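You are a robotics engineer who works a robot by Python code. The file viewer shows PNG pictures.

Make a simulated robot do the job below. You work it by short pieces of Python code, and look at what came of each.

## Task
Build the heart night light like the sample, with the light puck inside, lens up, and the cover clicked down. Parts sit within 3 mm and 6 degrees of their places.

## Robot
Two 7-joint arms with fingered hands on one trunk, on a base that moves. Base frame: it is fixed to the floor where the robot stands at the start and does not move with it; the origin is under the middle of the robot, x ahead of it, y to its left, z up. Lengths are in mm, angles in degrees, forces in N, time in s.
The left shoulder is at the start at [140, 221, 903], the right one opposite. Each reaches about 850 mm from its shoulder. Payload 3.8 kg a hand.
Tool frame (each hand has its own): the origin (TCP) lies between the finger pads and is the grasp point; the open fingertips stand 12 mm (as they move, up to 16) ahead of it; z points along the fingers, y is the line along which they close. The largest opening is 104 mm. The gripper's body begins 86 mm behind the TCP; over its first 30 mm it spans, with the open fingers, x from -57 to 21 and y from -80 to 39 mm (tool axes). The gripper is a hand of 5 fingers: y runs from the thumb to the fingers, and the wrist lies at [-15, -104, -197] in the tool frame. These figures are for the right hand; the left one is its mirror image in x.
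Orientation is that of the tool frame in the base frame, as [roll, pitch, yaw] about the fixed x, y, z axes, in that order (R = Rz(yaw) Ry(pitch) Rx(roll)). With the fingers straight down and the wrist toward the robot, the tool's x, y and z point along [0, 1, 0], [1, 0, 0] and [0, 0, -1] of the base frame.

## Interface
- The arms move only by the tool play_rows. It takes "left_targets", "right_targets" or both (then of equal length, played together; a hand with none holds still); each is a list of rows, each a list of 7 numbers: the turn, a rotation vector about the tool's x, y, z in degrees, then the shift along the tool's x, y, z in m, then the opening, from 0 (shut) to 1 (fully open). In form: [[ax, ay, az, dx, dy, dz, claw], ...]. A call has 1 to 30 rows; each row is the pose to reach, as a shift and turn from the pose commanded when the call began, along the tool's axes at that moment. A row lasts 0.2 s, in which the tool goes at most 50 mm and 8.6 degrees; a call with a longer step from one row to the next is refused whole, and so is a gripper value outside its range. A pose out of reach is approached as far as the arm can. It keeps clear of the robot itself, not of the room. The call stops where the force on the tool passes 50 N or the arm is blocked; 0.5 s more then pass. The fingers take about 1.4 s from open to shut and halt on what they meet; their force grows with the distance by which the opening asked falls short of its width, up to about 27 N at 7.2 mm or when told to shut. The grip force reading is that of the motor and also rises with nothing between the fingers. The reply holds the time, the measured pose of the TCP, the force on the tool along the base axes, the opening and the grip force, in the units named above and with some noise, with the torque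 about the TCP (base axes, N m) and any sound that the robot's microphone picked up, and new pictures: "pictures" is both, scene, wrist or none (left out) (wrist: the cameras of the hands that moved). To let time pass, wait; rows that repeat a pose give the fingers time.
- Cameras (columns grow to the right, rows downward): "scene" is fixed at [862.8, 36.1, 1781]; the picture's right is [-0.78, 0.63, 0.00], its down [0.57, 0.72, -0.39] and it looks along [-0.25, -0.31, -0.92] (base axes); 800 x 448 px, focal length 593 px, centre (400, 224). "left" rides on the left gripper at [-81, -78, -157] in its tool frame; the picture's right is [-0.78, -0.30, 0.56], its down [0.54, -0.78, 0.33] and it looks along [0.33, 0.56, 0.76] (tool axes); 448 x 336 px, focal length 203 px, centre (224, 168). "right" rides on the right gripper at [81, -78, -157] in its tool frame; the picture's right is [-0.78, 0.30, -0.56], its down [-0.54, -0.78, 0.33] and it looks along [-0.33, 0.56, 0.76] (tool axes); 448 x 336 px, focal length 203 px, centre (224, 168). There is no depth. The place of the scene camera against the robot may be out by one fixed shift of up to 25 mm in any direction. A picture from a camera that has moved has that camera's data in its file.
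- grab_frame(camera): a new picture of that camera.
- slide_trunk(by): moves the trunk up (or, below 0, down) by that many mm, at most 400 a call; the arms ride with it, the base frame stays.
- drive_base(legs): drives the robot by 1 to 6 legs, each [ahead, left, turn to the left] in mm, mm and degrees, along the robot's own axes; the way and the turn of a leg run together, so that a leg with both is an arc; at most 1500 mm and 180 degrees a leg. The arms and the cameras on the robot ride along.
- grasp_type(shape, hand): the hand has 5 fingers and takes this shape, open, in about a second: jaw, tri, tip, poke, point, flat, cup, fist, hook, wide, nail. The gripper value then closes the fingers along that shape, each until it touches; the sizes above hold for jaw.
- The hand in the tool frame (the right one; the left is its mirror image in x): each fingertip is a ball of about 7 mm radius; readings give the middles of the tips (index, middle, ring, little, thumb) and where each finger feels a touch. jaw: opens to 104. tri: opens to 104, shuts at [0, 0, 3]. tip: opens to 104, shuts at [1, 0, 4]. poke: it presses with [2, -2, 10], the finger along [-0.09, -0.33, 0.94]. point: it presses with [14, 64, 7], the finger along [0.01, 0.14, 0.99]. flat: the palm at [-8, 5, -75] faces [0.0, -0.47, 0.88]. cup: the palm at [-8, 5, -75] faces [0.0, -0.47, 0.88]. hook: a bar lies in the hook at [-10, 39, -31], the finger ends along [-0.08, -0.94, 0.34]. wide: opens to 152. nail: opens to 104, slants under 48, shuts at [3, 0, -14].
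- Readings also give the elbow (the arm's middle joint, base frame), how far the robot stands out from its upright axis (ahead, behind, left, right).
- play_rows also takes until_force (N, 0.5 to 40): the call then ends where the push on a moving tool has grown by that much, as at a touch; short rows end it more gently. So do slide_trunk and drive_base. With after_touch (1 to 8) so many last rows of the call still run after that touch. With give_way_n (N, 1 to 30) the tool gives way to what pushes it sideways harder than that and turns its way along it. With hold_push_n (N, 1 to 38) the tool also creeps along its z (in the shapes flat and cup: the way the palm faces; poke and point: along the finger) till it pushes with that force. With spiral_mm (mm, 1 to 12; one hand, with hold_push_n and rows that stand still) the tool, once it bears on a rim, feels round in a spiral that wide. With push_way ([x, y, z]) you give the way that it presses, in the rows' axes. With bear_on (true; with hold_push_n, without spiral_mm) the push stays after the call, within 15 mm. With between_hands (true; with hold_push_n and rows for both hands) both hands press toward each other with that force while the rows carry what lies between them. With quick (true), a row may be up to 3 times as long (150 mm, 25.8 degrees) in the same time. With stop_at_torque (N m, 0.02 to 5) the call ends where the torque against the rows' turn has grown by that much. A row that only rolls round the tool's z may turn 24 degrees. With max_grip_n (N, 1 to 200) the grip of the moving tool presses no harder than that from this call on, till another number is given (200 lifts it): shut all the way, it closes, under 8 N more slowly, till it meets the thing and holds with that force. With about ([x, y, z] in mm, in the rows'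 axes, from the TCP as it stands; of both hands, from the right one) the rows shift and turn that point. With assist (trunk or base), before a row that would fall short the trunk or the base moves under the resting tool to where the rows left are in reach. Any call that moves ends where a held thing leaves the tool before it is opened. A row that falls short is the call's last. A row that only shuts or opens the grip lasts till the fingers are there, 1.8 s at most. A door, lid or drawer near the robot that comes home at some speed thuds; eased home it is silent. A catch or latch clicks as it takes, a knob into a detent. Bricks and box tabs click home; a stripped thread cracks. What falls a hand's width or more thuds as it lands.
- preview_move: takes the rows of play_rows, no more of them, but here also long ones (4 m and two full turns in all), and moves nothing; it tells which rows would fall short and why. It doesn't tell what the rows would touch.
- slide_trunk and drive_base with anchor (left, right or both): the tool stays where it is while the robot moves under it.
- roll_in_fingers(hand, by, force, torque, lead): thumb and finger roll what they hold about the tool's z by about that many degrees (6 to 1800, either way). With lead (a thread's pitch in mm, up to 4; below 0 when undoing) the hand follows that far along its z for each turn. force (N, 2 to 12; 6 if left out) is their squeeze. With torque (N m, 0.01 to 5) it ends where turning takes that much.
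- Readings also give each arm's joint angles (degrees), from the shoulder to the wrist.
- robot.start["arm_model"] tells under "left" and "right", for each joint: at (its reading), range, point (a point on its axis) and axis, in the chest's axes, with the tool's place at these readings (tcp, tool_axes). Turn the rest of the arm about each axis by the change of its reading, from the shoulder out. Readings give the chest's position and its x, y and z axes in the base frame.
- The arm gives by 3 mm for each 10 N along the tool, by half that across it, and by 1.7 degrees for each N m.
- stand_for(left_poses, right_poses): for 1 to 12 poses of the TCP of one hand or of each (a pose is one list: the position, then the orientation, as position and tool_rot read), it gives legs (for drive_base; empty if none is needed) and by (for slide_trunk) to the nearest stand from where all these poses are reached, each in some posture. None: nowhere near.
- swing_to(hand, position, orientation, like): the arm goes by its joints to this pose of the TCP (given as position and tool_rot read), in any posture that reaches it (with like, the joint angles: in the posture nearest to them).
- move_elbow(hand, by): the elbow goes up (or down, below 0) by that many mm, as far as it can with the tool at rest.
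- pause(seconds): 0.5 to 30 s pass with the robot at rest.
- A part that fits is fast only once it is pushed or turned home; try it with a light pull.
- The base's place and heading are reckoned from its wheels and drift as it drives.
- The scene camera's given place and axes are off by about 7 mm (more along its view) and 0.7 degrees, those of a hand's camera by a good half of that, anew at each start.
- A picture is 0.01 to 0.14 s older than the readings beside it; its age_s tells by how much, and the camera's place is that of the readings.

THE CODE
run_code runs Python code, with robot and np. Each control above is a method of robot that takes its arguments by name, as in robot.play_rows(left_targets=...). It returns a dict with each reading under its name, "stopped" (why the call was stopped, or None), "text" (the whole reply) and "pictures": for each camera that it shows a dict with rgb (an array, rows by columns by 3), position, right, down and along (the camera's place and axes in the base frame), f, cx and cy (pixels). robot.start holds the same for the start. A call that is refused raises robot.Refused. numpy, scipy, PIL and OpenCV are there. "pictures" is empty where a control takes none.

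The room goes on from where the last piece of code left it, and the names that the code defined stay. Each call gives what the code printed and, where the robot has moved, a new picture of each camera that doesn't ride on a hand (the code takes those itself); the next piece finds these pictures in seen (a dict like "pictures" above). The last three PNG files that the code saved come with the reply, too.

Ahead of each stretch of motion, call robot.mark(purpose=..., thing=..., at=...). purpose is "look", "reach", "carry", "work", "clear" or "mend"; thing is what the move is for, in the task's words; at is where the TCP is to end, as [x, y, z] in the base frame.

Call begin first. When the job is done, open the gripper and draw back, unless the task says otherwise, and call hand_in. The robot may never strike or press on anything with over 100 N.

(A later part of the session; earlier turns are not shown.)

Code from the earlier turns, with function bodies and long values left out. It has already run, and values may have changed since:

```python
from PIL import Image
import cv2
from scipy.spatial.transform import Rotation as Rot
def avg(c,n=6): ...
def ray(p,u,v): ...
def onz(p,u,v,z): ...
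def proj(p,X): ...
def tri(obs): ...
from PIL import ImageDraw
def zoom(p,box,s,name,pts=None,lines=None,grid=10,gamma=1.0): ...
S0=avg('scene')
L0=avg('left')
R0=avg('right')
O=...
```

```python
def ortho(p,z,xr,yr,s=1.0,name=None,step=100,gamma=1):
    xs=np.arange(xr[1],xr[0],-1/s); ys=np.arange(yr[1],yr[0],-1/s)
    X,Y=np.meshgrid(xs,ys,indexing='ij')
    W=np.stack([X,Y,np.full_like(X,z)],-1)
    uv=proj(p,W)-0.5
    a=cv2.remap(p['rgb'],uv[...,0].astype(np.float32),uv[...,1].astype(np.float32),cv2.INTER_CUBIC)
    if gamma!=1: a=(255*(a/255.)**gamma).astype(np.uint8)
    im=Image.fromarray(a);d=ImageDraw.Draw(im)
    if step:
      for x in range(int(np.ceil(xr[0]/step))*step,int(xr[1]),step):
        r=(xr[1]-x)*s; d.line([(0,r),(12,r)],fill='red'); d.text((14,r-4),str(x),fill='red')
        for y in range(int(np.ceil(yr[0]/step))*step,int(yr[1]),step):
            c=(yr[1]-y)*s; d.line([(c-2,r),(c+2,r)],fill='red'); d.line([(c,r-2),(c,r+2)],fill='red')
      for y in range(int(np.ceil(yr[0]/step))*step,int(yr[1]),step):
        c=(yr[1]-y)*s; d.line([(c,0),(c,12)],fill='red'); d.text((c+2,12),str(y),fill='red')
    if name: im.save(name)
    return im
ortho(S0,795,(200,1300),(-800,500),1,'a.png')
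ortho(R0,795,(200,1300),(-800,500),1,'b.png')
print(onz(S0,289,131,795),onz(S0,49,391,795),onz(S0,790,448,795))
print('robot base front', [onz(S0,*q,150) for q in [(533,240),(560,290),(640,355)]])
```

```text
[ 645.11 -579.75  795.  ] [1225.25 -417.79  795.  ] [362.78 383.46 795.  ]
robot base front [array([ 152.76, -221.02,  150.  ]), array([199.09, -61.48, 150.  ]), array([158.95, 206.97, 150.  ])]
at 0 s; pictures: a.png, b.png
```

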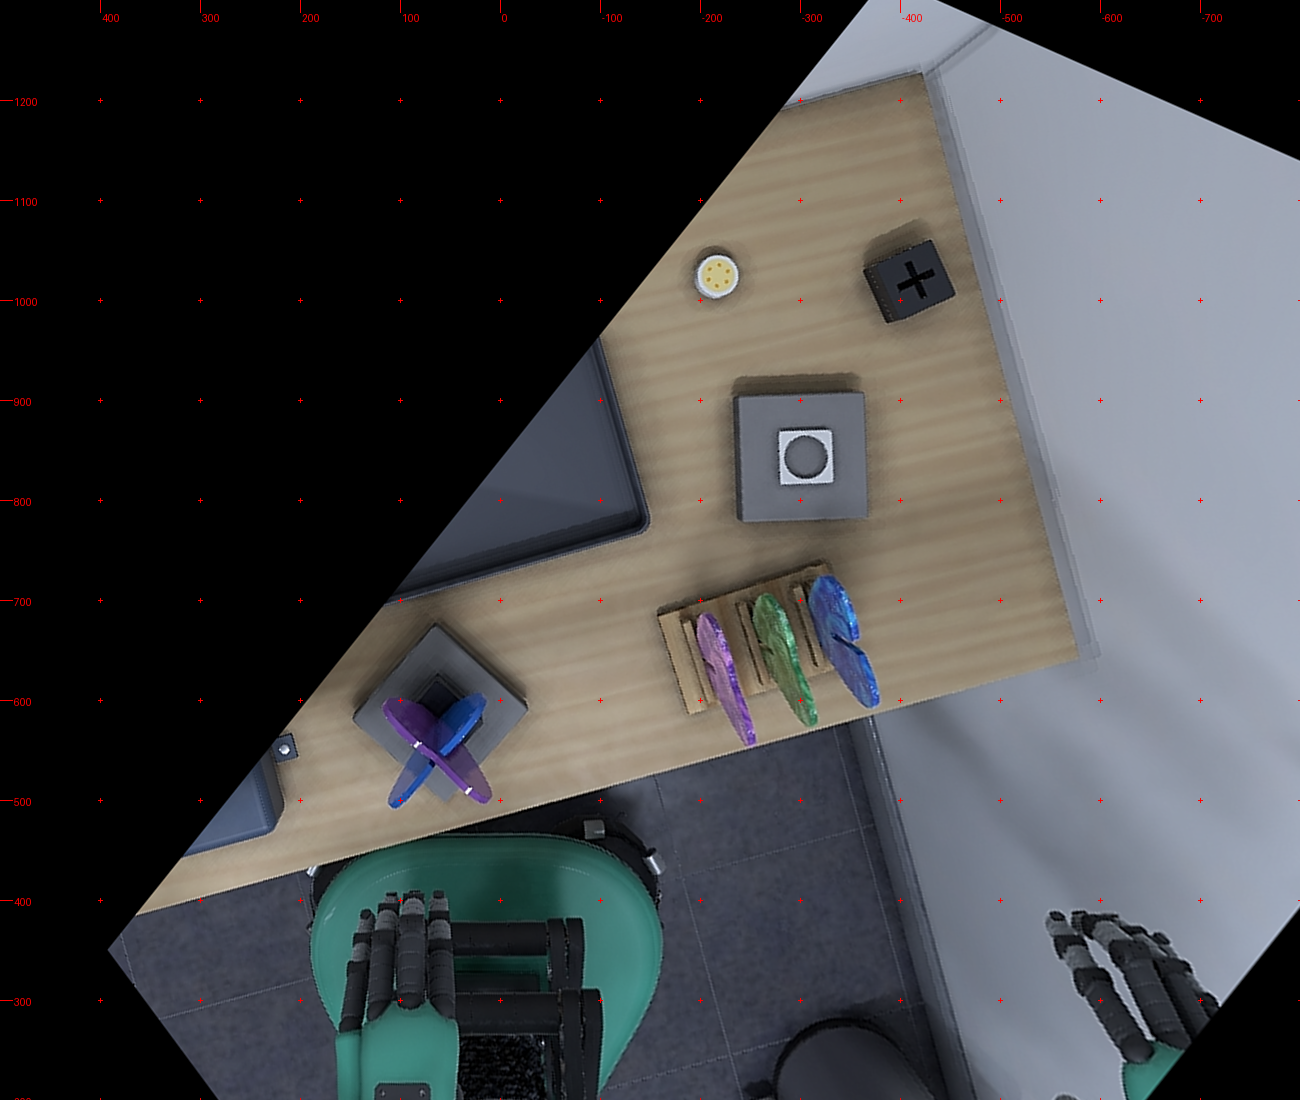

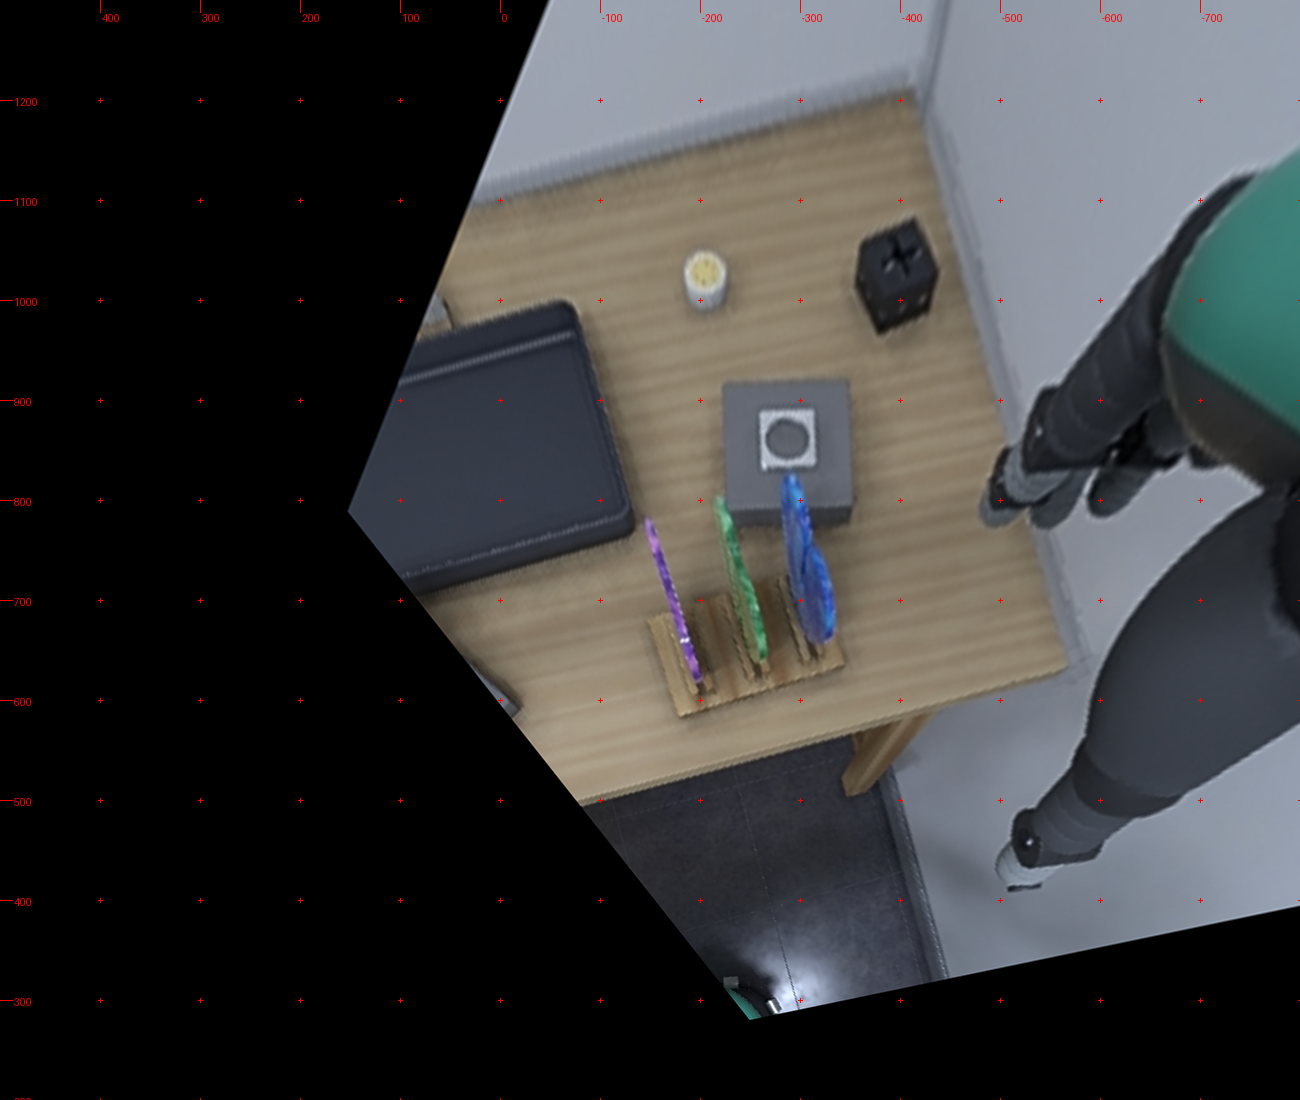

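```python
def RR(rpy): return Rot.from_euler('xyz',rpy,degrees=True).as_matrix()
AM=robot.start['arm_model']
def fk(hand,q,chest_p,chest_R):
    m=AM[hand]; R=np.eye(3); t=np.zeros(3); pts=[]
    for i in range(7):
        a=np.array(m['axis'][i]);a/=np.linalg.norm(a); p=np.array(m['point'][i])
        pts.append(R@p+t)
        Ri=Rot.from_rotvec(a*np.radians(q[i]-m['at'][i])).as_matrix()
        t=R@(p-Ri@p)+t; R=R@Ri
    tcp=R@np.array(m['tcp'])+t; Rt=R@np.array(m['tool_axes']).T
    return chest_R@tcp+chest_p, chest_R@Rt, np.array([chest_R@p+chest_p for p in pts])
s=robot.start
cp=np.array(s['chest position']);cR=np.array(s['chest axes']).T
print(fk('right',s['right_joint angles'],cp,cR))
poses=[[1015,-207,805,180,0,105],[843,-290,825,180,0,92],[1012,-398,812,180,0,111],[675,-310,885,180,0,-164.5],[640,-195,885,180,0,-164.5],[843,-290,930,180,0,-178.5],[843,-290,1030,180,0,91.5],[675,-310,1030,180,0,-164.5],[843,-290,1030,180,0,-178.5]]
r=robot.stand_for(right_poses=poses); print({k:v for k,v in r.items() if k in('text','legs','by')})
r=robot.stand_for(right_poses=poses[:3]); print({k:v for k,v in r.items() if k in('text','legs','by')})
th=np.radians(15.5);U=np.array([np.cos(th),np.sin(th),0]);V=np.array([-np.sin(th),np.cos(th),0])
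for nm,q,z in [('bin bottom',(540,122),0),('bin bottom l',(503,95),0),('pedal',(575,120),20),('base r',(514,240),80),('base fr',(528,268),80)]:
    X=onz(S0,*q,z);print(nm,X,X@U,X@V)
zoom(S0,(480,0,800,400),3,'a.png',grid=50,gamma=0.7)
```

```text
(array([ 479.53, -355.07, 1127.16]), array([[ 0.,  1., -0.],
       [ 1., -0., -0.],
       [-0., -0., -1.]]), array([[ 139.84, -152.6 ,  903.82],
       [ 139.84, -221.6 ,  903.81],
       [ 137.1 , -292.06,  955.83],
       [ 151.49, -444.37, 1094.63],
       [ 220.72, -437.51, 1178.6 ],
       [ 375.11, -369.5 , 1324.49],
       [ 408.2 , -369.68, 1280.54]]))
{'text': 'legs: [[300.0, -150.0, 0.0], [0.0, 0.0, 15.0]]\nby: 0.0', 'legs': [[300.0, -150.0, 0.0], [0.0, 0.0, 15.0]], 'by': 0.0}
{'text': 'legs: [[300.0, -150.0, 0.0], [0.0, 0.0, 15.0]]\nby: 0.0', 'legs': [[300.0, -150.0, 0.0], [0.0, 0.0, 15.0]], 'by': 0.0}
bin bottom [-242.1 -553.6    0. ] -381.23463841944834 -468.76699922696395
bin bottom l [-217.68 -719.33    0.  ] -402.00004102875647 -634.9945571746636
pedal [-330.78 -476.5    20.  ] -446.0896035516362 -370.76937879949355
base r [ 168.03 -268.69   80.  ] 90.11325730856092 -303.8267608029877
base fr [ 197.25 -175.49   80.  ] 143.1779459618803 -221.8187668071863
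at 0 s; pictures: scene, a.png
```

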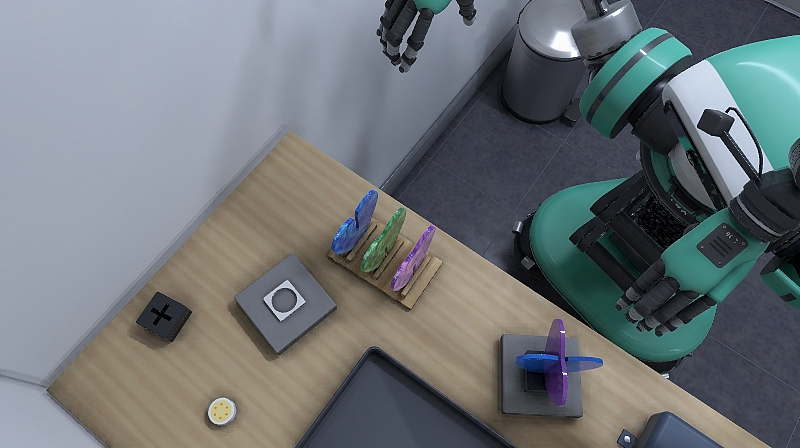

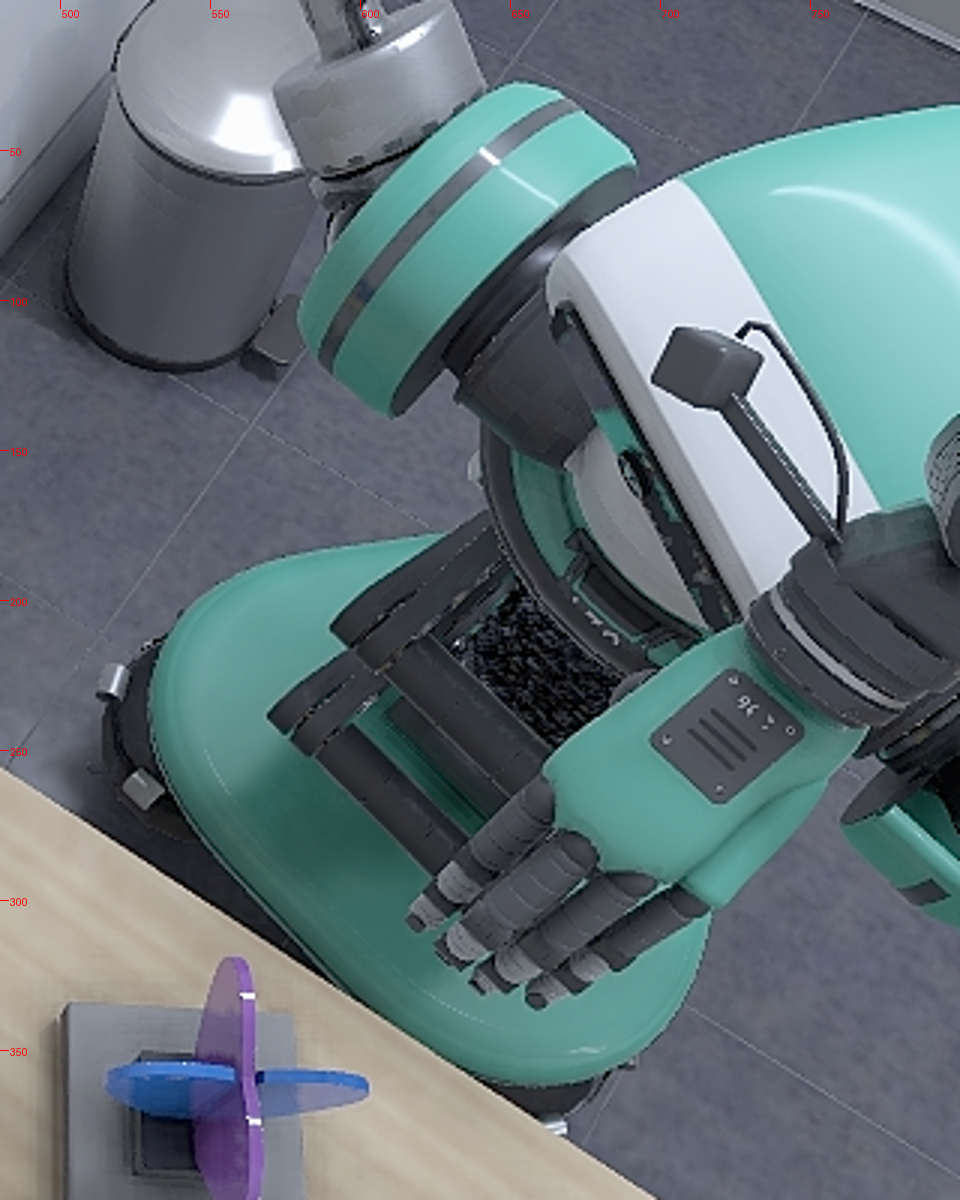

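```python
from scipy.optimize import least_squares
def jac(hand,q,cp,cR):
    p0,R0_,_=fk(hand,q,cp,cR);J=np.zeros((6,7))
    for i in range(7):
        dq=np.array(q,float);dq[i]+=0.01
        p,R,_=fk(hand,dq,cp,cR)
        J[:3,i]=(p-p0)/0.01; J[3:,i]=Rot.from_matrix(R@R0_.T).as_rotvec()*200/0.01
    return J,p0,R0_
def ik_path(hand,q,cp,cR,p1,R1,n=15):
    rng=np.array(AM[hand]['range']);q=np.array(q,float)
    p0,R0_,_=fk(hand,q,cp,cR);rv=Rot.from_matrix(R1@R0_.T).as_rotvec();out=[]
    for k in range(1,n+1):
        pt=p0+(p1-p0)*k/n;Rt=Rot.from_rotvec(rv*k/n).as_matrix()@R0_
        for it in range(4):
            J,p,R=jac(hand,q,cp,cR)
            e=np.r_[pt-p,Rot.from_matrix(Rt@R.T).as_rotvec()*200]
            mid=rng.mean(1);half=(rng[:,1]-rng[:,0])/2
            w=np.clip(1-((q-mid)/half)**8,0.02,1)
            W=np.diag(w)
            q=q+W@J.T@np.linalg.solve(J@W@J.T+0.01*np.eye(6),e)
            q=np.clip(q,rng[:,0],rng[:,1])
        out.append(q.copy())
    p,R,pts=fk(hand,q,cp,cR)
    return q,np.linalg.norm(p-p1),pts,out
def Rz(a): return Rot.from_euler('z',a,degrees=True).as_matrix()
seq=[('puck',[1015,-207,805],105),('base',[843,-290,825],95),('cover',[1012,-398,812],111),('base',[843,-290,835],91.5),('blueup',[660,-312,980],150),('blue',[660,-312,885],195.5),('blueup',[660,-312,1000],195.5),('bpl',[820,-290,930],181.5),('purp',[620,-200,885],195.5),('pup',[620,-200,1060],195.5),('pup2',[750,-250,1060],140),('ppl',[843,-320,1030],91.5),('ppl',[843,-320,930],91.5)]
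for (u,v,hd,dz) in [(230,-160,15.5,0),(230,-160,15.5,150),(230,-160,0,150),(230,-160,0,0)]:
    print('stand',u,v,hd,dz)
    c=u*U+v*V; cp2=c+Rz(hd)@(cp+[0,0,dz]);cR2=Rz(hd)@cR
    q=s['right_joint angles']
    for nm,p,yaw in seq:
        q,e,pts,_=ik_path('right',q,cp2,cR2,np.array(p,float),RR([180,0,yaw]),8)
        print(f'  {nm:7s} err {e:5.1f}',np.round(q),'elbow u,v,z',np.round([pts[3]@U,pts[3]@V,pts[3][2]]),'wr',np.round([pts[5]@U,pts[5]@V,pts[5][2]]))
```

```text
stand 230 -160 15.5 0
  puck    err   0.0 [ -9. 130.  33.  93. 101. -46.  34.] elbow u,v,z [ 511. -593. 1050.] wr [ 818. -485. 1002.]
  base    err   0.0 [  52.   54.   14.  132.   55. -115.   34.] elbow u,v,z [ 466. -621.  763.] wr [ 629. -500. 1022.]
  cover   err   0.0 [  76.   43.   11.   82.   42. -103.  -17.] elbow u,v,z [ 546. -584.  784.] wr [ 766. -679. 1009.]
  base    err   0.0 [  55.   57.   11.  131.   57. -115.   39.] elbow u,v,z [ 466. -631.  782.] wr [ 630. -494. 1032.]
  blueup  err   0.0 [  53.   79.   46.  123.  128. -115.    9.] elbow u,v,z [ 404. -672.  879.] wr [ 489. -561. 1177.]
  blue    err   0.0 [  24.   69.   53.  127.  137. -115.  -36.] elbow u,v,z [ 383. -663.  822.] wr [ 568. -581. 1082.]
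  blueup  err   0.0 [  35.   92.   48.  110.  151. -113.  -36.] elbow u,v,z [ 385. -673.  939.] wr [ 568. -581. 1197.]
  bpl     err   0.0 [ 17. 104.  38.  97. 140. -92. -52.] elbow u,v,z [ 410. -660.  987.] wr [ 702. -604. 1127.]
  purp    err   0.0 [ 29.  84.  43. 139. 142. -90. -27.] elbow u,v,z [ 392. -674.  893.] wr [ 559. -463. 1082.]
  pup     err   0.0 [ 27. 113.  58. 109. 164. -97. -31.] elbow u,v,z [ 387. -641. 1040.] wr [ 559. -463. 1257.]
  pup2    err   0.0 [ 51. 124.  22. 104. 143. -84.  -6.] elbow u,v,z [ 328. -619. 1071.] wr [ 578. -513. 1257.]
  ppl     err   0.0 [ 49. 138.   5. 103. 126. -72.  27.] elbow u,v,z [ 316. -576. 1117.] wr [ 622. -523. 1227.]
  ppl     err   0.0 [ 55. 135.  -7. 119. 117. -60.  35.] elbow u,v,z [ 301. -591. 1098.] wr [ 622. -523. 1127.]
stand 230 -160 15.5 150
  puck    err   0.0 [-25. 132.  28.  95.  82. -30.  52.] elbow u,v,z [ 548. -589. 1160.] wr [ 818. -485. 1002.]
  base    err   0.0 [ 42. 112. -29. 136.  58. -46.  70.] elbow u,v,z [ 371. -658. 1152.] wr [ 629. -500. 1022.]
  cover   err   0.0 [ 52.  69. -14.  85.  74. -63.  -6.] elbow u,v,z [ 441. -652.  965.] wr [ 766. -679. 1009.]
  base    err   0.0 [ 40. 113. -25. 137.  59. -48.  74.] elbow u,v,z [ 373. -655. 1161.] wr [ 630. -494. 1032.]
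  blueup  err   3.2 [105. 141. -53. 144. 142. -68. -39.] elbow u,v,z [ 166. -583. 1117.] wr [ 489. -563. 1179.]
  blue    err   0.0 [101. 123. -72. 137. 135. -77. -80.] elbow u,v,z [ 245. -643. 1102.] wr [ 568. -581. 1082.]
  blueup  err   0.0 [106. 117. -53. 130. 147. -93. -66.] elbow u,v,z [ 263. -652. 1094.] wr [ 568. -581. 1197.]
  bpl     err   0.0 [ 94.  93. -55. 110. 126. -80. -58.] elbow u,v,z [ 386. -674. 1065.] wr [ 702. -604. 1127.]
  purp    err  61.1 [ 95. 113. -61. 144. 131. -63. -58.] elbow u,v,z [ 292. -661. 1102.] wr [ 583. -507. 1092.]
  pup     err   0.0 [107.  92. -33. 136. 148. -89. -30.] elbow u,v,z [ 382. -674. 1077.] wr [ 559. -463. 1257.]
  pup2    err   0.0 [ 99. 100. -31. 130. 119. -81.   4.] elbow u,v,z [ 344. -672. 1089.] wr [ 578. -513. 1257.]
  ppl     err   0.0 [ 87.  97. -28. 126.  86. -87.  44.] elbow u,v,z [ 364. -673. 1087.] wr [ 622. -523. 1227.]
  ppl     err   0.0 [ 83. 108. -44. 134.  78. -66.  50.] elbow u,v,z [ 326. -666. 1110.] wr [ 622. -523. 1127.]
stand 230 -160 0 150
  puck    err   4.6 [-56. 147.  72.  78.  75. -46.  40.] elbow u,v,z [ 520. -611. 1072.] wr [ 818. -489. 1002.]
  base    err   0.0 [-34. 117.  53. 126.  58. -55.  69.] elbow u,v,z [ 375. -690. 1111.] wr [ 629. -500. 1022.]
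  cover   err   0.0 [-49. 130.  60.  73. 107. -38.  -4.] elbow u,v,z [ 447. -666. 1089.] wr [ 766. -679. 1009.]
  base    err   0.0 [-28. 119.  48. 126.  60. -56.  74.] elbow u,v,z [ 380. -684. 1131.] wr [ 630. -494. 1032.]
  blueup  err   0.0 [ -1.  80.  59. 141. 117. -80. -11.] elbow u,v,z [ 229. -693. 1024.] wr [ 489. -561. 1177.]
  blue    err   0.0 [-10.  92.  43. 131. 128. -77. -67.] elbow u,v,z [ 261. -701. 1064.] wr [ 568. -581. 1082.]
  blueup  err   0.0 [ -1.  98.  52. 124. 143. -87. -60.] elbow u,v,z [ 275. -699. 1103.] wr [ 568. -581. 1197.]
  bpl     err   0.0 [-21. 123.  49.  99. 144. -66. -68.] elbow u,v,z [ 382. -675. 1157.] wr [ 702. -604. 1127.]
  purp    err   0.0 [-10. 112.  43. 142. 133. -52. -53.] elbow u,v,z [ 328. -690. 1142.] wr [ 559. -463. 1082.]
  pup     err   0.0 [  1. 116.  63. 127. 156. -73. -47.] elbow u,v,z [ 316. -673. 1185.] wr [ 559. -463. 1257.]
  pup2    err   0.0 [ 15. 118.  43. 122. 129. -60.  -3.] elbow u,v,z [ 293. -666. 1199.] wr [ 578. -513. 1257.]
  ppl     err   0.0 [ 18. 133.  27. 117. 107. -53.  46.] elbow u,v,z [ 310. -626. 1254.] wr [ 622. -523. 1227.]
  ppl     err   0.0 [ 11. 134.  19. 124.  90. -41.  61.] elbow u,v,z [ 334. -631. 1246.] wr [ 622. -523. 1127.]
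stand 230 -160 0 0
  puck    err   7.3 [-44. 147.  78.  75.  87. -59.  32.] elbow u,v,z [ 509. -607.  982.] wr [ 817. -492. 1003.]
  base    err   0.0 [-18. 117.  63. 121.  83. -68.  54.] elbow u,v,z [ 356. -683. 1003.] wr [ 629. -500. 1022.]
  cover   err   0.0 [-37. 130.  68.  70. 109. -56.  -5.] elbow u,v,z [ 439. -660.  983.] wr [ 766. -679. 1009.]
  base    err   0.0 [-15. 119.  61. 121.  84. -69.  58.] elbow u,v,z [ 357. -678. 1014.] wr [ 630. -494. 1032.]
  blueup  err   0.0 [ -0. 100.  79. 120. 134. -89.  -6.] elbow u,v,z [ 270. -695.  971.] wr [ 489. -561. 1177.]
  blue    err   0.0 [-14. 100.  71. 121. 145. -91. -56.] elbow u,v,z [ 287. -699.  956.] wr [ 568. -581. 1082.]
  blueup  err   0.0 [  -8.  112.   78.  104.  155. -101.  -50.] elbow u,v,z [ 316. -684. 1011.] wr [ 568. -581. 1197.]
  bpl     err   0.0 [-20. 126.  70.  86. 145. -86. -57.] elbow u,v,z [ 394. -662. 1027.] wr [ 702. -604. 1127.]
  purp    err   0.0 [-13. 113.  74. 131. 149. -73. -43.] elbow u,v,z [ 329. -686. 1005.] wr [ 559. -463. 1082.]
  pup     err   0.0 [ -6. 128.  87. 102. 161. -92. -36.] elbow u,v,z [ 359. -646. 1071.] wr [ 559. -463. 1257.]
  pup2    err   0.0 [  9. 128.  63.  96. 139. -80.  -4.] elbow u,v,z [ 323. -637. 1091.] wr [ 578. -513. 1257.]
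  ppl     err   0.0 [ 14. 136.  46.  94. 118. -75.  34.] elbow u,v,z [ 325. -612. 1117.] wr [ 622. -523. 1227.]
  ppl     err   0.0 [ 14. 129.  38. 110. 108. -64.  43.] elbow u,v,z [ 315. -636. 1092.] wr [ 622. -523. 1127.]
at 0 s; pictures: none, as the robot has not moved
```

```python
robot.mark(purpose='reach',thing='light puck',at=[480,-354,1266])
r=robot.slide_trunk(by=140); print(r['text']); last=r
```

```text
t: 2.3
left_position: [458.9, 59.7, 1184.8]
left_tool_rot: [-179.7, -0.1, 90.1]
left_contact_force: [0.0, 0.2, -0.2]
left_wrist_torque: [0.0, 0.01, 0.01]
left_width: 103.8
left_grasp_force: 0.0
left_shape: jaw
left_fingertips: [[-6.1, 57.8, 3.2], [10.9, 58.6, 4.7], [27.4, 60.1, 0.3], [43.2, 57.0, -19.0], [0.1, -59.5, 2.0]]
left_joint angles: [124.1, 28.4, -59.3, 101.1, 80.0, -114.9, 66.8]
left_elbow: [317.2, 338.7, 1188.4]
right_position: [483.1, -354.7, 1264.4]
right_tool_rot: [-179.8, -0.3, 90.0]
right_contact_force: [0.2, 0.0, 0.5]
right_wrist_torque: [0.0, 0.02, 0.02]
right_width: 103.8
right_grasp_force: 0.1
right_shape: jaw
right_fingertips: [[6.5, 57.8, 2.8], [-10.9, 59.8, 3.6], [-28.4, 58.5, -0.3], [-43.3, 56.5, -18.8], [-0.2, -58.8, 2.5]]
right_joint angles: [7.7, 129.1, 39.9, 80.6, 119.4, -86.1, 16.0]
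right_elbow: [114.4, -437.6, 1272.3]
trunk travel left (down, up): [-165.0, 291.0]
robot x, y, heading: [2.4, 0.2, -0.1]
stands out: [558.0, 362.0, 412.0, 510.0]
chest position: [35.7, -0.1, 1087.3]
chest axes: [[0.9747, 0.0, -0.2234], [0.0, 1.0, 0.0001], [0.2234, -0.0001, 0.9747]]
at 2 s; pictures: scene
```

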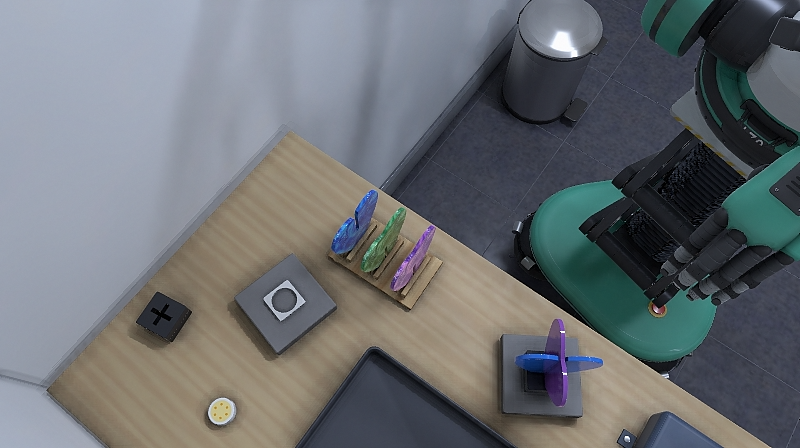

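```python
L1=avg('left',3);R1=avg('right',3)
cp=np.array(last['chest position']);cR=np.array(last['chest axes']).T
for (u,v,hd,dz) in [(280,-110,15.5,0),(280,-110,8,0),(300,-120,12,0)]:
    print('stand',u,v,hd,dz,u*U+v*V)
    c=u*U+v*V; cp2=c+Rz(hd)@(cp+[0,0,dz]);cR2=Rz(hd)@cR
    q=last['right_joint angles']
    for nm,p,yaw in seq:
        q,e,pts,_=ik_path('right',q,cp2,cR2,np.array(p,float),RR([180,0,yaw]),8)
        print(f'  {nm:7s} err {e:5.1f}',np.round(q),'elbow u,v,z',np.round([pts[3]@U,pts[3]@V,pts[3][2]]),'wr',np.round([pts[5]@U,pts[5]@V,pts[5][2]]))
Image.fromarray(np.hstack([L1['rgb'],R1['rgb']])).resize((1792,672),Image.LANCZOS).save('c.png')
r=robot.stand_for(right_poses=poses); print(r['text'])
```

```text
stand 280 -110 15.5 0 [299.21 -31.17   0.  ]
  puck    err   0.0 [-44. 131.  27.  86.  92. -24.  38.] elbow u,v,z [ 539. -542. 1167.] wr [ 818. -485. 1002.]
  base    err   0.0 [ 20. 115. -30. 128.  58. -34.  67.] elbow u,v,z [ 366. -602. 1191.] wr [ 629. -500. 1022.]
  cover   err   0.0 [-45. 111.  31.  69. 128. -33. -26.] elbow u,v,z [ 467. -599. 1120.] wr [ 766. -679. 1009.]
  base    err   0.0 [ 22. 115. -29. 129.  59. -38.  69.] elbow u,v,z [ 362. -602. 1191.] wr [ 630. -494. 1032.]
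  blueup  err   0.0 [ 84. 141. -60. 137. 140. -65. -50.] elbow u,v,z [ 161. -536. 1160.] wr [ 489. -561. 1177.]
  blue    err   0.0 [ 81. 121. -74. 128. 134. -78. -89.] elbow u,v,z [ 243. -597. 1133.] wr [ 568. -581. 1082.]
  blueup  err   0.0 [ 85. 119. -56. 123. 144. -93. -77.] elbow u,v,z [ 246. -599. 1130.] wr [ 568. -581. 1197.]
  bpl     err   0.0 [ 76.  92. -56. 100. 126. -82. -67.] elbow u,v,z [ 376. -624. 1086.] wr [ 702. -604. 1127.]
  purp    err   9.8 [ 75. 116. -65. 144. 131. -63. -71.] elbow u,v,z [ 268. -605. 1139.] wr [ 563. -470. 1083.]
  pup     err   0.0 [ 86. 105. -37. 133. 149. -89. -48.] elbow u,v,z [ 303. -617. 1119.] wr [ 559. -463. 1257.]
  pup2    err   0.0 [ 72. 114. -31. 125. 126. -70. -13.] elbow u,v,z [ 280. -605. 1153.] wr [ 578. -513. 1257.]
  ppl     err   0.0 [ 48. 119. -22. 120.  98. -60.  36.] elbow u,v,z [ 300. -591. 1204.] wr [ 622. -523. 1227.]
  ppl     err   0.0 [ 45. 119. -36. 127.  84. -46.  45.] elbow u,v,z [ 308. -596. 1197.] wr [ 622. -523. 1127.]
stand 280 -110 8 0 [299.21 -31.17   0.  ]
  puck    err   0.0 [-52. 143.  35.  78. 100. -24.  32.] elbow u,v,z [ 532. -531. 1159.] wr [ 818. -485. 1002.]
  base    err   0.0 [ -9. 122.  -1. 123.  59. -31.  72.] elbow u,v,z [ 376. -596. 1210.] wr [ 629. -500. 1022.]
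  cover   err   0.0 [-58. 123.  43.  62. 133. -34. -28.] elbow u,v,z [ 467. -593. 1117.] wr [ 766. -679. 1009.]
  base    err   0.0 [ -8. 127.  -2. 124.  60. -30.  79.] elbow u,v,z [ 383. -582. 1232.] wr [ 630. -494. 1032.]
  blueup  err   0.0 [ 73. 129. -50. 135. 140. -60. -48.] elbow u,v,z [ 159. -560. 1179.] wr [ 489. -561. 1177.]
  blue    err   0.0 [ 68. 108. -60. 124. 134. -76. -86.] elbow u,v,z [ 244. -617. 1128.] wr [ 568. -581. 1082.]
  blueup  err   0.0 [ 74. 105. -44. 120. 141. -92. -74.] elbow u,v,z [ 249. -619. 1124.] wr [ 568. -581. 1197.]
  bpl     err   0.0 [ 71.  74. -45.  95. 117. -89. -63.] elbow u,v,z [ 384. -624. 1044.] wr [ 702. -604. 1127.]
  purp    err   0.0 [ 61. 101. -49. 141. 127. -65. -64.] elbow u,v,z [ 275. -626. 1115.] wr [ 559. -463. 1082.]
  pup     err   0.0 [ 77.  84. -27. 130. 140. -92. -40.] elbow u,v,z [ 336. -632. 1084.] wr [ 559. -463. 1257.]
  pup2    err   0.0 [ 76.  88. -29. 122. 111. -82.  -3.] elbow u,v,z [ 321. -632. 1090.] wr [ 578. -513. 1257.]
  ppl     err   0.0 [ 75.  81. -34. 116.  76. -88.  36.] elbow u,v,z [ 353. -631. 1072.] wr [ 622. -523. 1227.]
  ppl     err   0.0 [ 63.  90. -42. 122.  71. -68.  42.] elbow u,v,z [ 314. -632. 1084.] wr [ 622. -523. 1127.]
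stand 300 -120 12 0 [321.16 -35.46   0.  ]
  puck    err   0.0 [-44. 136.  27.  89.  88. -23.  44.] elbow u,v,z [ 546. -551. 1175.] wr [ 818. -485. 1002.]
  base    err   0.0 [ 15. 113. -23. 130.  56. -38.  68.] elbow u,v,z [ 367. -620. 1181.] wr [ 629. -500. 1022.]
  cover   err   0.0 [-44. 113.  31.  75. 125. -32. -22.] elbow u,v,z [ 465. -615. 1126.] wr [ 766. -679. 1009.]
  base    err   0.0 [ 15. 114. -21. 131.  56. -40.  72.] elbow u,v,z [ 368. -617. 1189.] wr [ 630. -494. 1032.]
  blueup  err   0.0 [ 84. 139. -58. 140. 141. -65. -49.] elbow u,v,z [ 160. -543. 1161.] wr [ 489. -561. 1177.]
  blue    err   0.0 [ 79. 118. -72. 131. 134. -76. -88.] elbow u,v,z [ 244. -609. 1134.] wr [ 568. -581. 1082.]
  blueup  err   0.0 [ 85. 116. -54. 126. 144. -92. -75.] elbow u,v,z [ 247. -611. 1129.] wr [ 568. -581. 1197.]
  bpl     err   0.0 [ 75.  89. -54. 104. 125. -82. -65.] elbow u,v,z [ 378. -638. 1080.] wr [ 702. -604. 1127.]
  purp    err  28.3 [ 73. 113. -63. 144. 130. -62. -68.] elbow u,v,z [ 274. -620. 1134.] wr [ 569. -483. 1085.]
  pup     err   0.0 [ 86. 100. -35. 135. 149. -88. -44.] elbow u,v,z [ 318. -634. 1111.] wr [ 559. -463. 1257.]
  pup2    err   0.0 [ 74. 107. -30. 128. 123. -73.  -8.] elbow u,v,z [ 294. -625. 1136.] wr [ 578. -513. 1257.]
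  ppl     err   0.0 [ 53. 106. -19. 123.  90. -72.  39.] elbow u,v,z [ 318. -626. 1152.] wr [ 622. -523. 1227.]
  ppl     err   0.0 [ 51. 110. -36. 130.  79. -55.  47.] elbow u,v,z [ 310. -623. 1159.] wr [ 622. -523. 1127.]
legs: [[375.0, -225.0, 0.0]]
by: 0.0
at 2 s; pictures: scene, c.png
```

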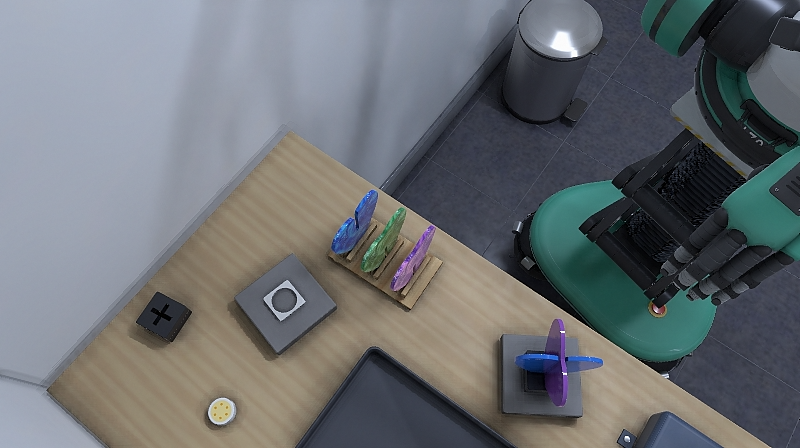

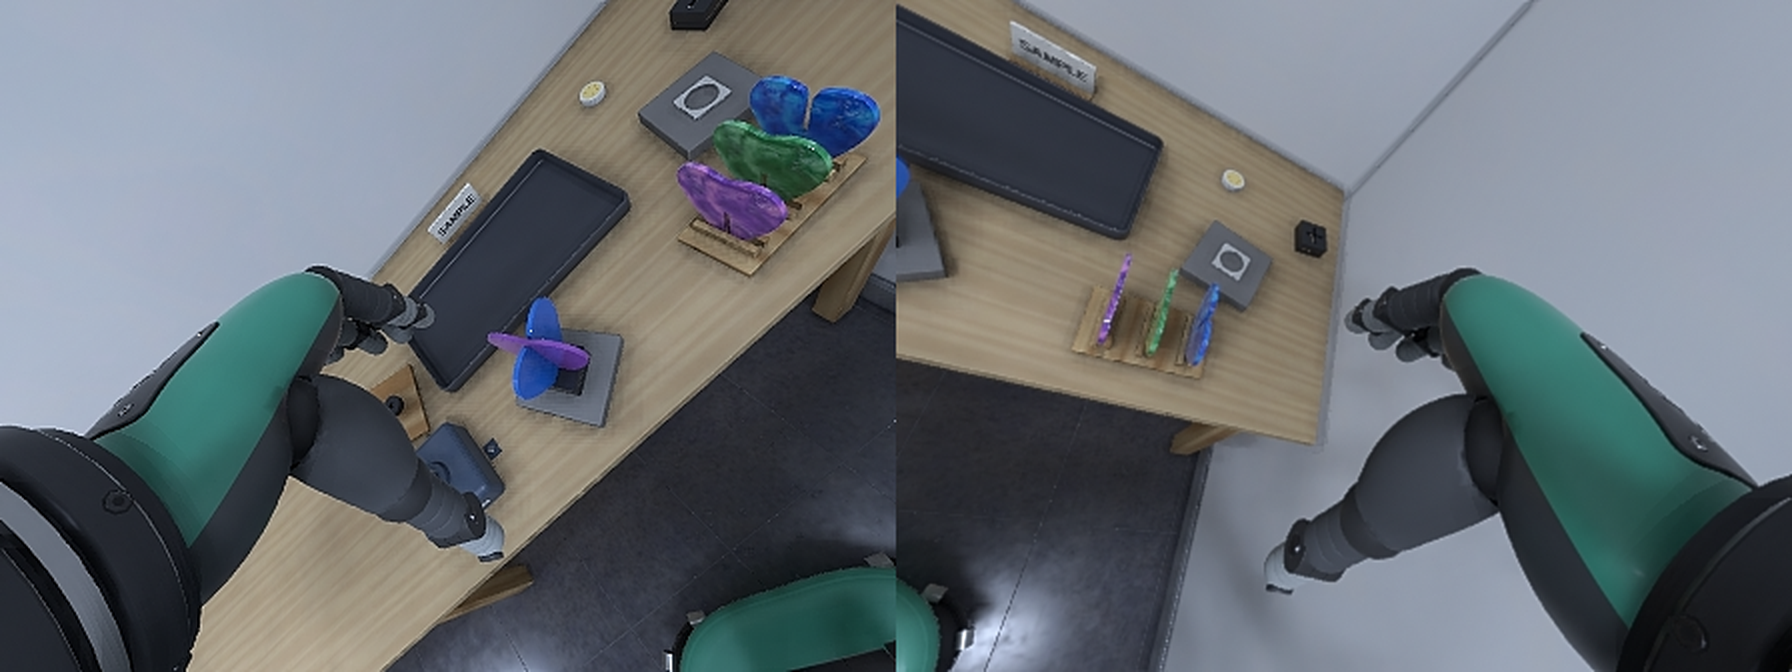

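```python
robot.mark(purpose='reach',thing='light puck',at=[829,-277,1264])
r=robot.drive_base(legs=[[276,-54,12]]); print(r['text']); last=r
L2=avg('left',3);R2=avg('right',6);S2=avg('scene',6)
Image.fromarray(np.hstack([L2['rgb'],R2['rgb']])).resize((1792,672),Image.LANCZOS).save('c.png')
```

```text
t: 5.3
left_position: [719.4, 131.3, 1186.5]
left_tool_rot: [-179.9, 0.0, 102.5]
left_contact_force: [-1.0, 0.0, 0.1]
left_wrist_torque: [0.02, 0.02, -0.02]
left_width: 103.8
left_grasp_force: 0.1
left_shape: jaw
left_fingertips: [[-6.1, 57.8, 3.2], [10.9, 58.6, 4.7], [27.4, 60.1, 0.3], [43.2, 57.0, -19.0], [0.1, -59.5, 2.0]]
left_joint angles: [124.2, 28.4, -59.2, 101.1, 80.0, -115.0, 66.8]
left_elbow: [524.8, 372.1, 1191.2]
right_position: [830.8, -269.2, 1266.4]
right_tool_rot: [-179.9, 0.1, 102.4]
right_contact_force: [0.1, 0.0, 0.0]
right_wrist_torque: [0.01, -0.01, -0.01]
right_width: 103.8
right_grasp_force: 0.1
right_shape: jaw
right_fingertips: [[6.5, 57.8, 2.8], [-10.9, 59.8, 3.6], [-28.4, 58.5, -0.3], [-43.3, 56.5, -18.8], [-0.2, -58.8, 2.5]]
right_joint angles: [7.8, 129.4, 39.9, 80.5, 119.3, -86.3, 15.8]
right_elbow: [487.6, -426.2, 1273.4]
trunk travel left (down, up): [-164.0, 292.0]
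robot x, y, heading: [284.5, -25.4, 12.8]
stands out: [555.0, 345.0, 412.0, 509.0]
chest position: [318.1, -17.8, 1087.1]
chest axes: [[0.9522, 0.2107, -0.2211], [-0.216, 0.9764, 0.0], [0.2159, 0.0478, 0.9752]]
at 5 s; pictures: scene, c.png
```

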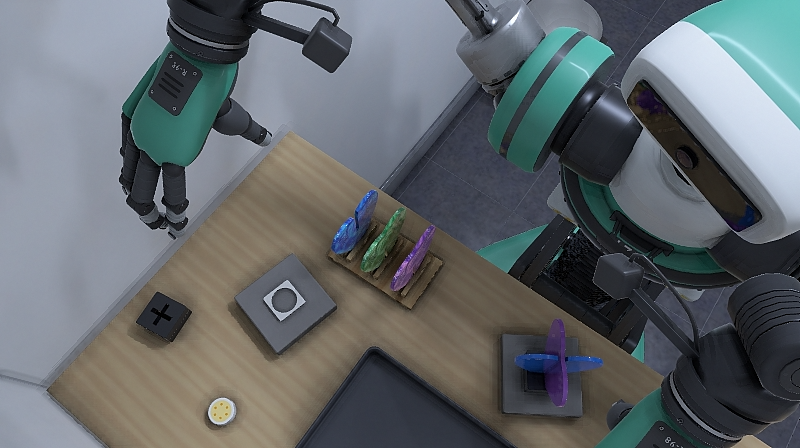

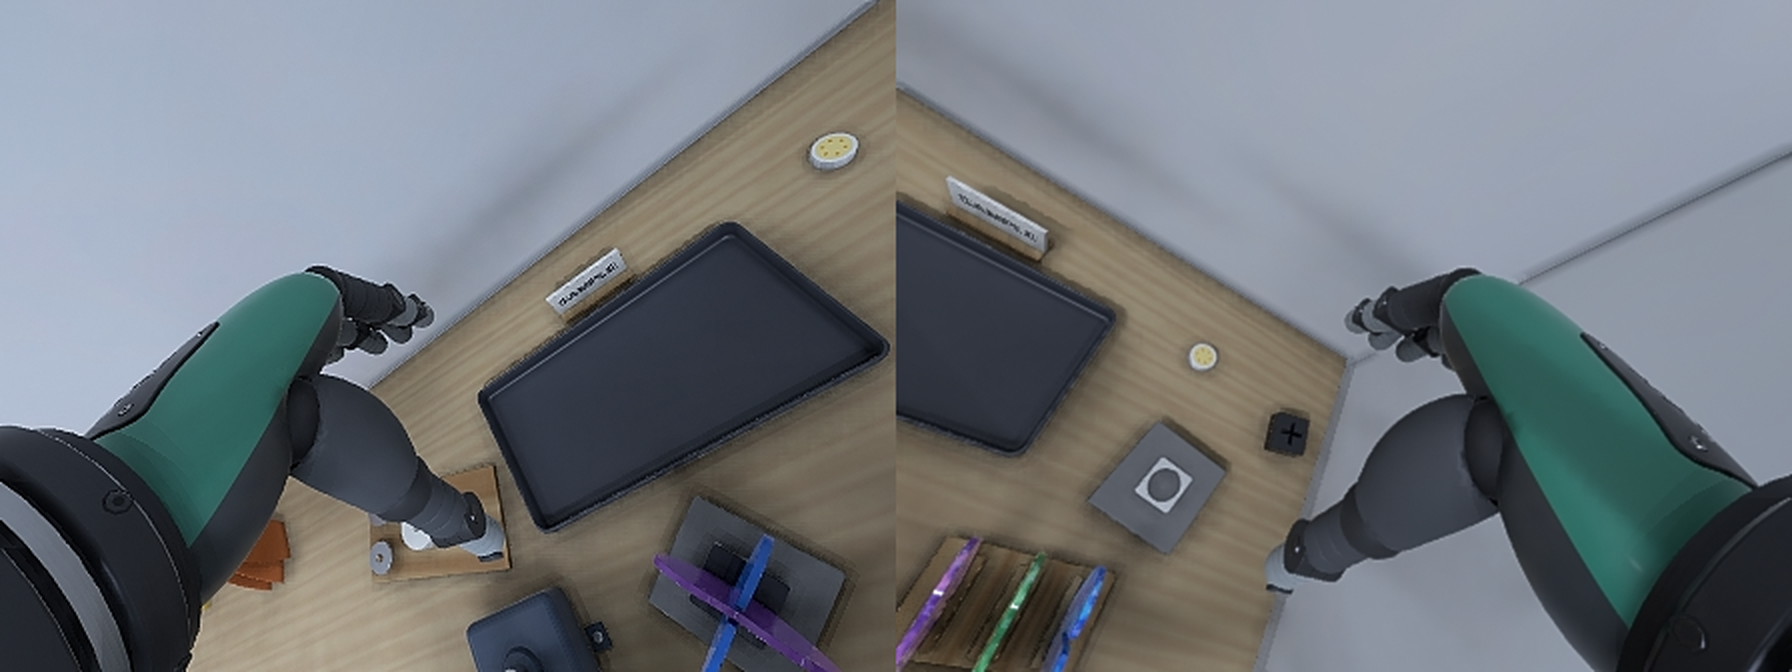

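```python
from scipy.spatial.transform import Slerp
LOG={}
def meas(r): return np.array(r['right_position'],float),RR(r['right_tool_rot'])
cmd=list(meas(last)); claw=[1.0]
def Ry(yaw): return RR([180,0,yaw])
def rows_for(pts):
    p0,R0_=cmd
    return [list(map(float,np.r_[Rot.from_matrix(R0_.T@R).as_rotvec(degrees=True),R0_.T@(np.array(p)-p0)/1000,np.clip(c,0,1)])) for p,R,c in pts]
def path(wps,step=35,rstep=7,ease=True,n=None):
    """smooth path through waypoints (p,R,claw)"""
    from scipy.interpolate import PchipInterpolator
    W=[(cmd[0],cmd[1],claw[0])]+[(np.array(p,float),R,c) for p,R,c in wps]
    d=[max(np.linalg.norm(b[0]-a[0])/step,np.degrees(Rot.from_matrix(a[1].T@b[1]).magnitude())/rstep,1e-3) for a,b in zip(W,W[1:])]
    t=np.r_[0,np.cumsum(d)]
    N=n or int(np.ceil(t[-1]*(1.25 if ease else 1)))
    N=max(N,1)
    s_=np.arange(1,N+1)/N
    if ease: s_=0.55*s_+0.45*(3*s_**2-2*s_**3)
    tt=np.clip(s_*t[-1],0,t[-1])
    Pp=PchipInterpolator(t,np.array([w[0] for w in W]))(tt)
    Rs=Slerp(t,Rot.from_matrix([w[1] for w in W]))(tt).as_matrix()
    C=np.interp(tt,t,[w[2] for w in W])
    return list(zip(Pp,Rs,C))
def brief(r):
    print('t',r['t'],'stopped',r['stopped'])
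    print(' pos',r['right_position'],'rot',r['right_tool_rot'],'F',r['right_contact_force'],'T',r['right_wrist_torque'],'w',r['right_width'],'g',r['right_grasp_force'])
    e=np.array(r['right_elbow']);print(' q',r['right_joint angles'],'elbow uvz',np.round([e@U,e@V,e[2]]),'chest',r['chest position'])
    known=('t:','left_','right_position','right_tool_rot','right_contact','right_wrist','right_width','right_grasp_force','right_shape','right_joint','right_elbow','trunk travel','robot x','stands out','chest ')
    for l in r['text'].split('\n'):
        if not l.startswith(known): print(' ',l)
def play(pts,**kw):
    global last
    r=robot.play_rows(right_targets=rows_for(pts),**kw); last=r
    claw[0]=float(pts[-1][2])
    if r['stopped']: cmd[:]=meas(r)
    else: cmd[:]=[np.array(pts[-1][0],float),pts[-1][1]]
    brief(r); return r
def prev(pts):
    r=robot.preview_move(right_targets=rows_for(pts)); print(r['text']); return r
def snap(name,n=4,scene=False):
    p=avg('right',n); LOG[name]=dict(cam=p,r=last)
    if scene: LOG[name]['scene']=avg('scene',n)
    return p
LOG['R2']=dict(cam=R2,r=last,scene=S2)
print(tri([(S2,220.7,411.0),(R2,153.3,178)]), onz(R2,153.3,178,808))
robot.mark(purpose='reach',thing='light puck',at=[1012,-208,812])
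last=robot.grasp_type(shape='tri',hand='right');brief(last)
pts=path([([925,-238,1080],Ry(104),0.85)])
prev(path([([925,-238,1080],Ry(104),0.85),([1012,-208,900],Ry(105),0.65),([1012,-208,812],Ry(105),0.65)]))
```

```text
(array([1019.58, -211.87,  792.61]), [array([5.6, 1. ]), array([ 2.9, -0.1])]) [1005.97 -205.72  808.  ]
t 6.2 stopped None
 pos [831.0, -267.6, 1267.2] rot [-179.9, 0.1, 102.4] F [-0.5, -0.2, 0.7] T [0.0, 0.03, 0.01] w 101.9 g 0.1
 q [7.8, 129.4, 39.9, 80.5, 119.3, -86.3, 15.9] elbow uvz [ 356. -541. 1273.] chest [319.6, -18.0, 1086.9]
  right_fingertips: [[9.0, 57.9, 3.0], [-8.3, 58.8, 3.9], [-25.3, -7.0, -51.9], [-35.8, -9.9, -55.0], [-0.2, -58.8, 2.5]]
every row is in reach
right fingertips at the last pose, as now bent (base frame): [[1065.0, -183.0, 810.0], [1071.0, -200.0, 809.0], [1011.0, -233.0, 866.0], [1012.0, -244.0, 868.0], [955.0, -222.0, 811.0]]
at 6 s; pictures: scene
```

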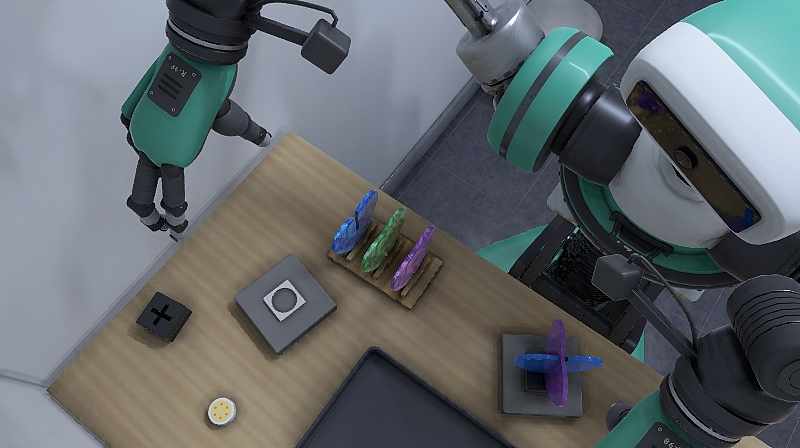

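```python
r=play(path([([915,-240,1040],Ry(104),0.75)]))
p=snap('R3',6,True)
Image.fromarray(p['rgb']).resize((1344,1008),Image.BICUBIC).save('a.png')
```

```text
t 8.7 stopped None
 pos [914.2, -238.8, 1039.9] rot [-179.9, -0.2, 104.1] F [-0.1, 0.2, -0.1] T [-0.02, -0.01, 0.02] w 76.5 g 0.0
 q [-7.4, 120.1, 29.3, 99.9, 103.5, -56.7, 25.9] elbow uvz [ 395. -573. 1215.] chest [319.5, -18.0, 1087.0]
  right_fingertips: [[7.2, 43.8, 4.7], [-8.9, 40.9, 3.9], [-25.7, -7.7, -55.2], [-36.2, -8.6, -62.9], [1.1, -38.4, 3.9]]
  right joints allow a turn about the tool's z of: [110.0, -110.0]
at 9 s; pictures: scene, a.png
```

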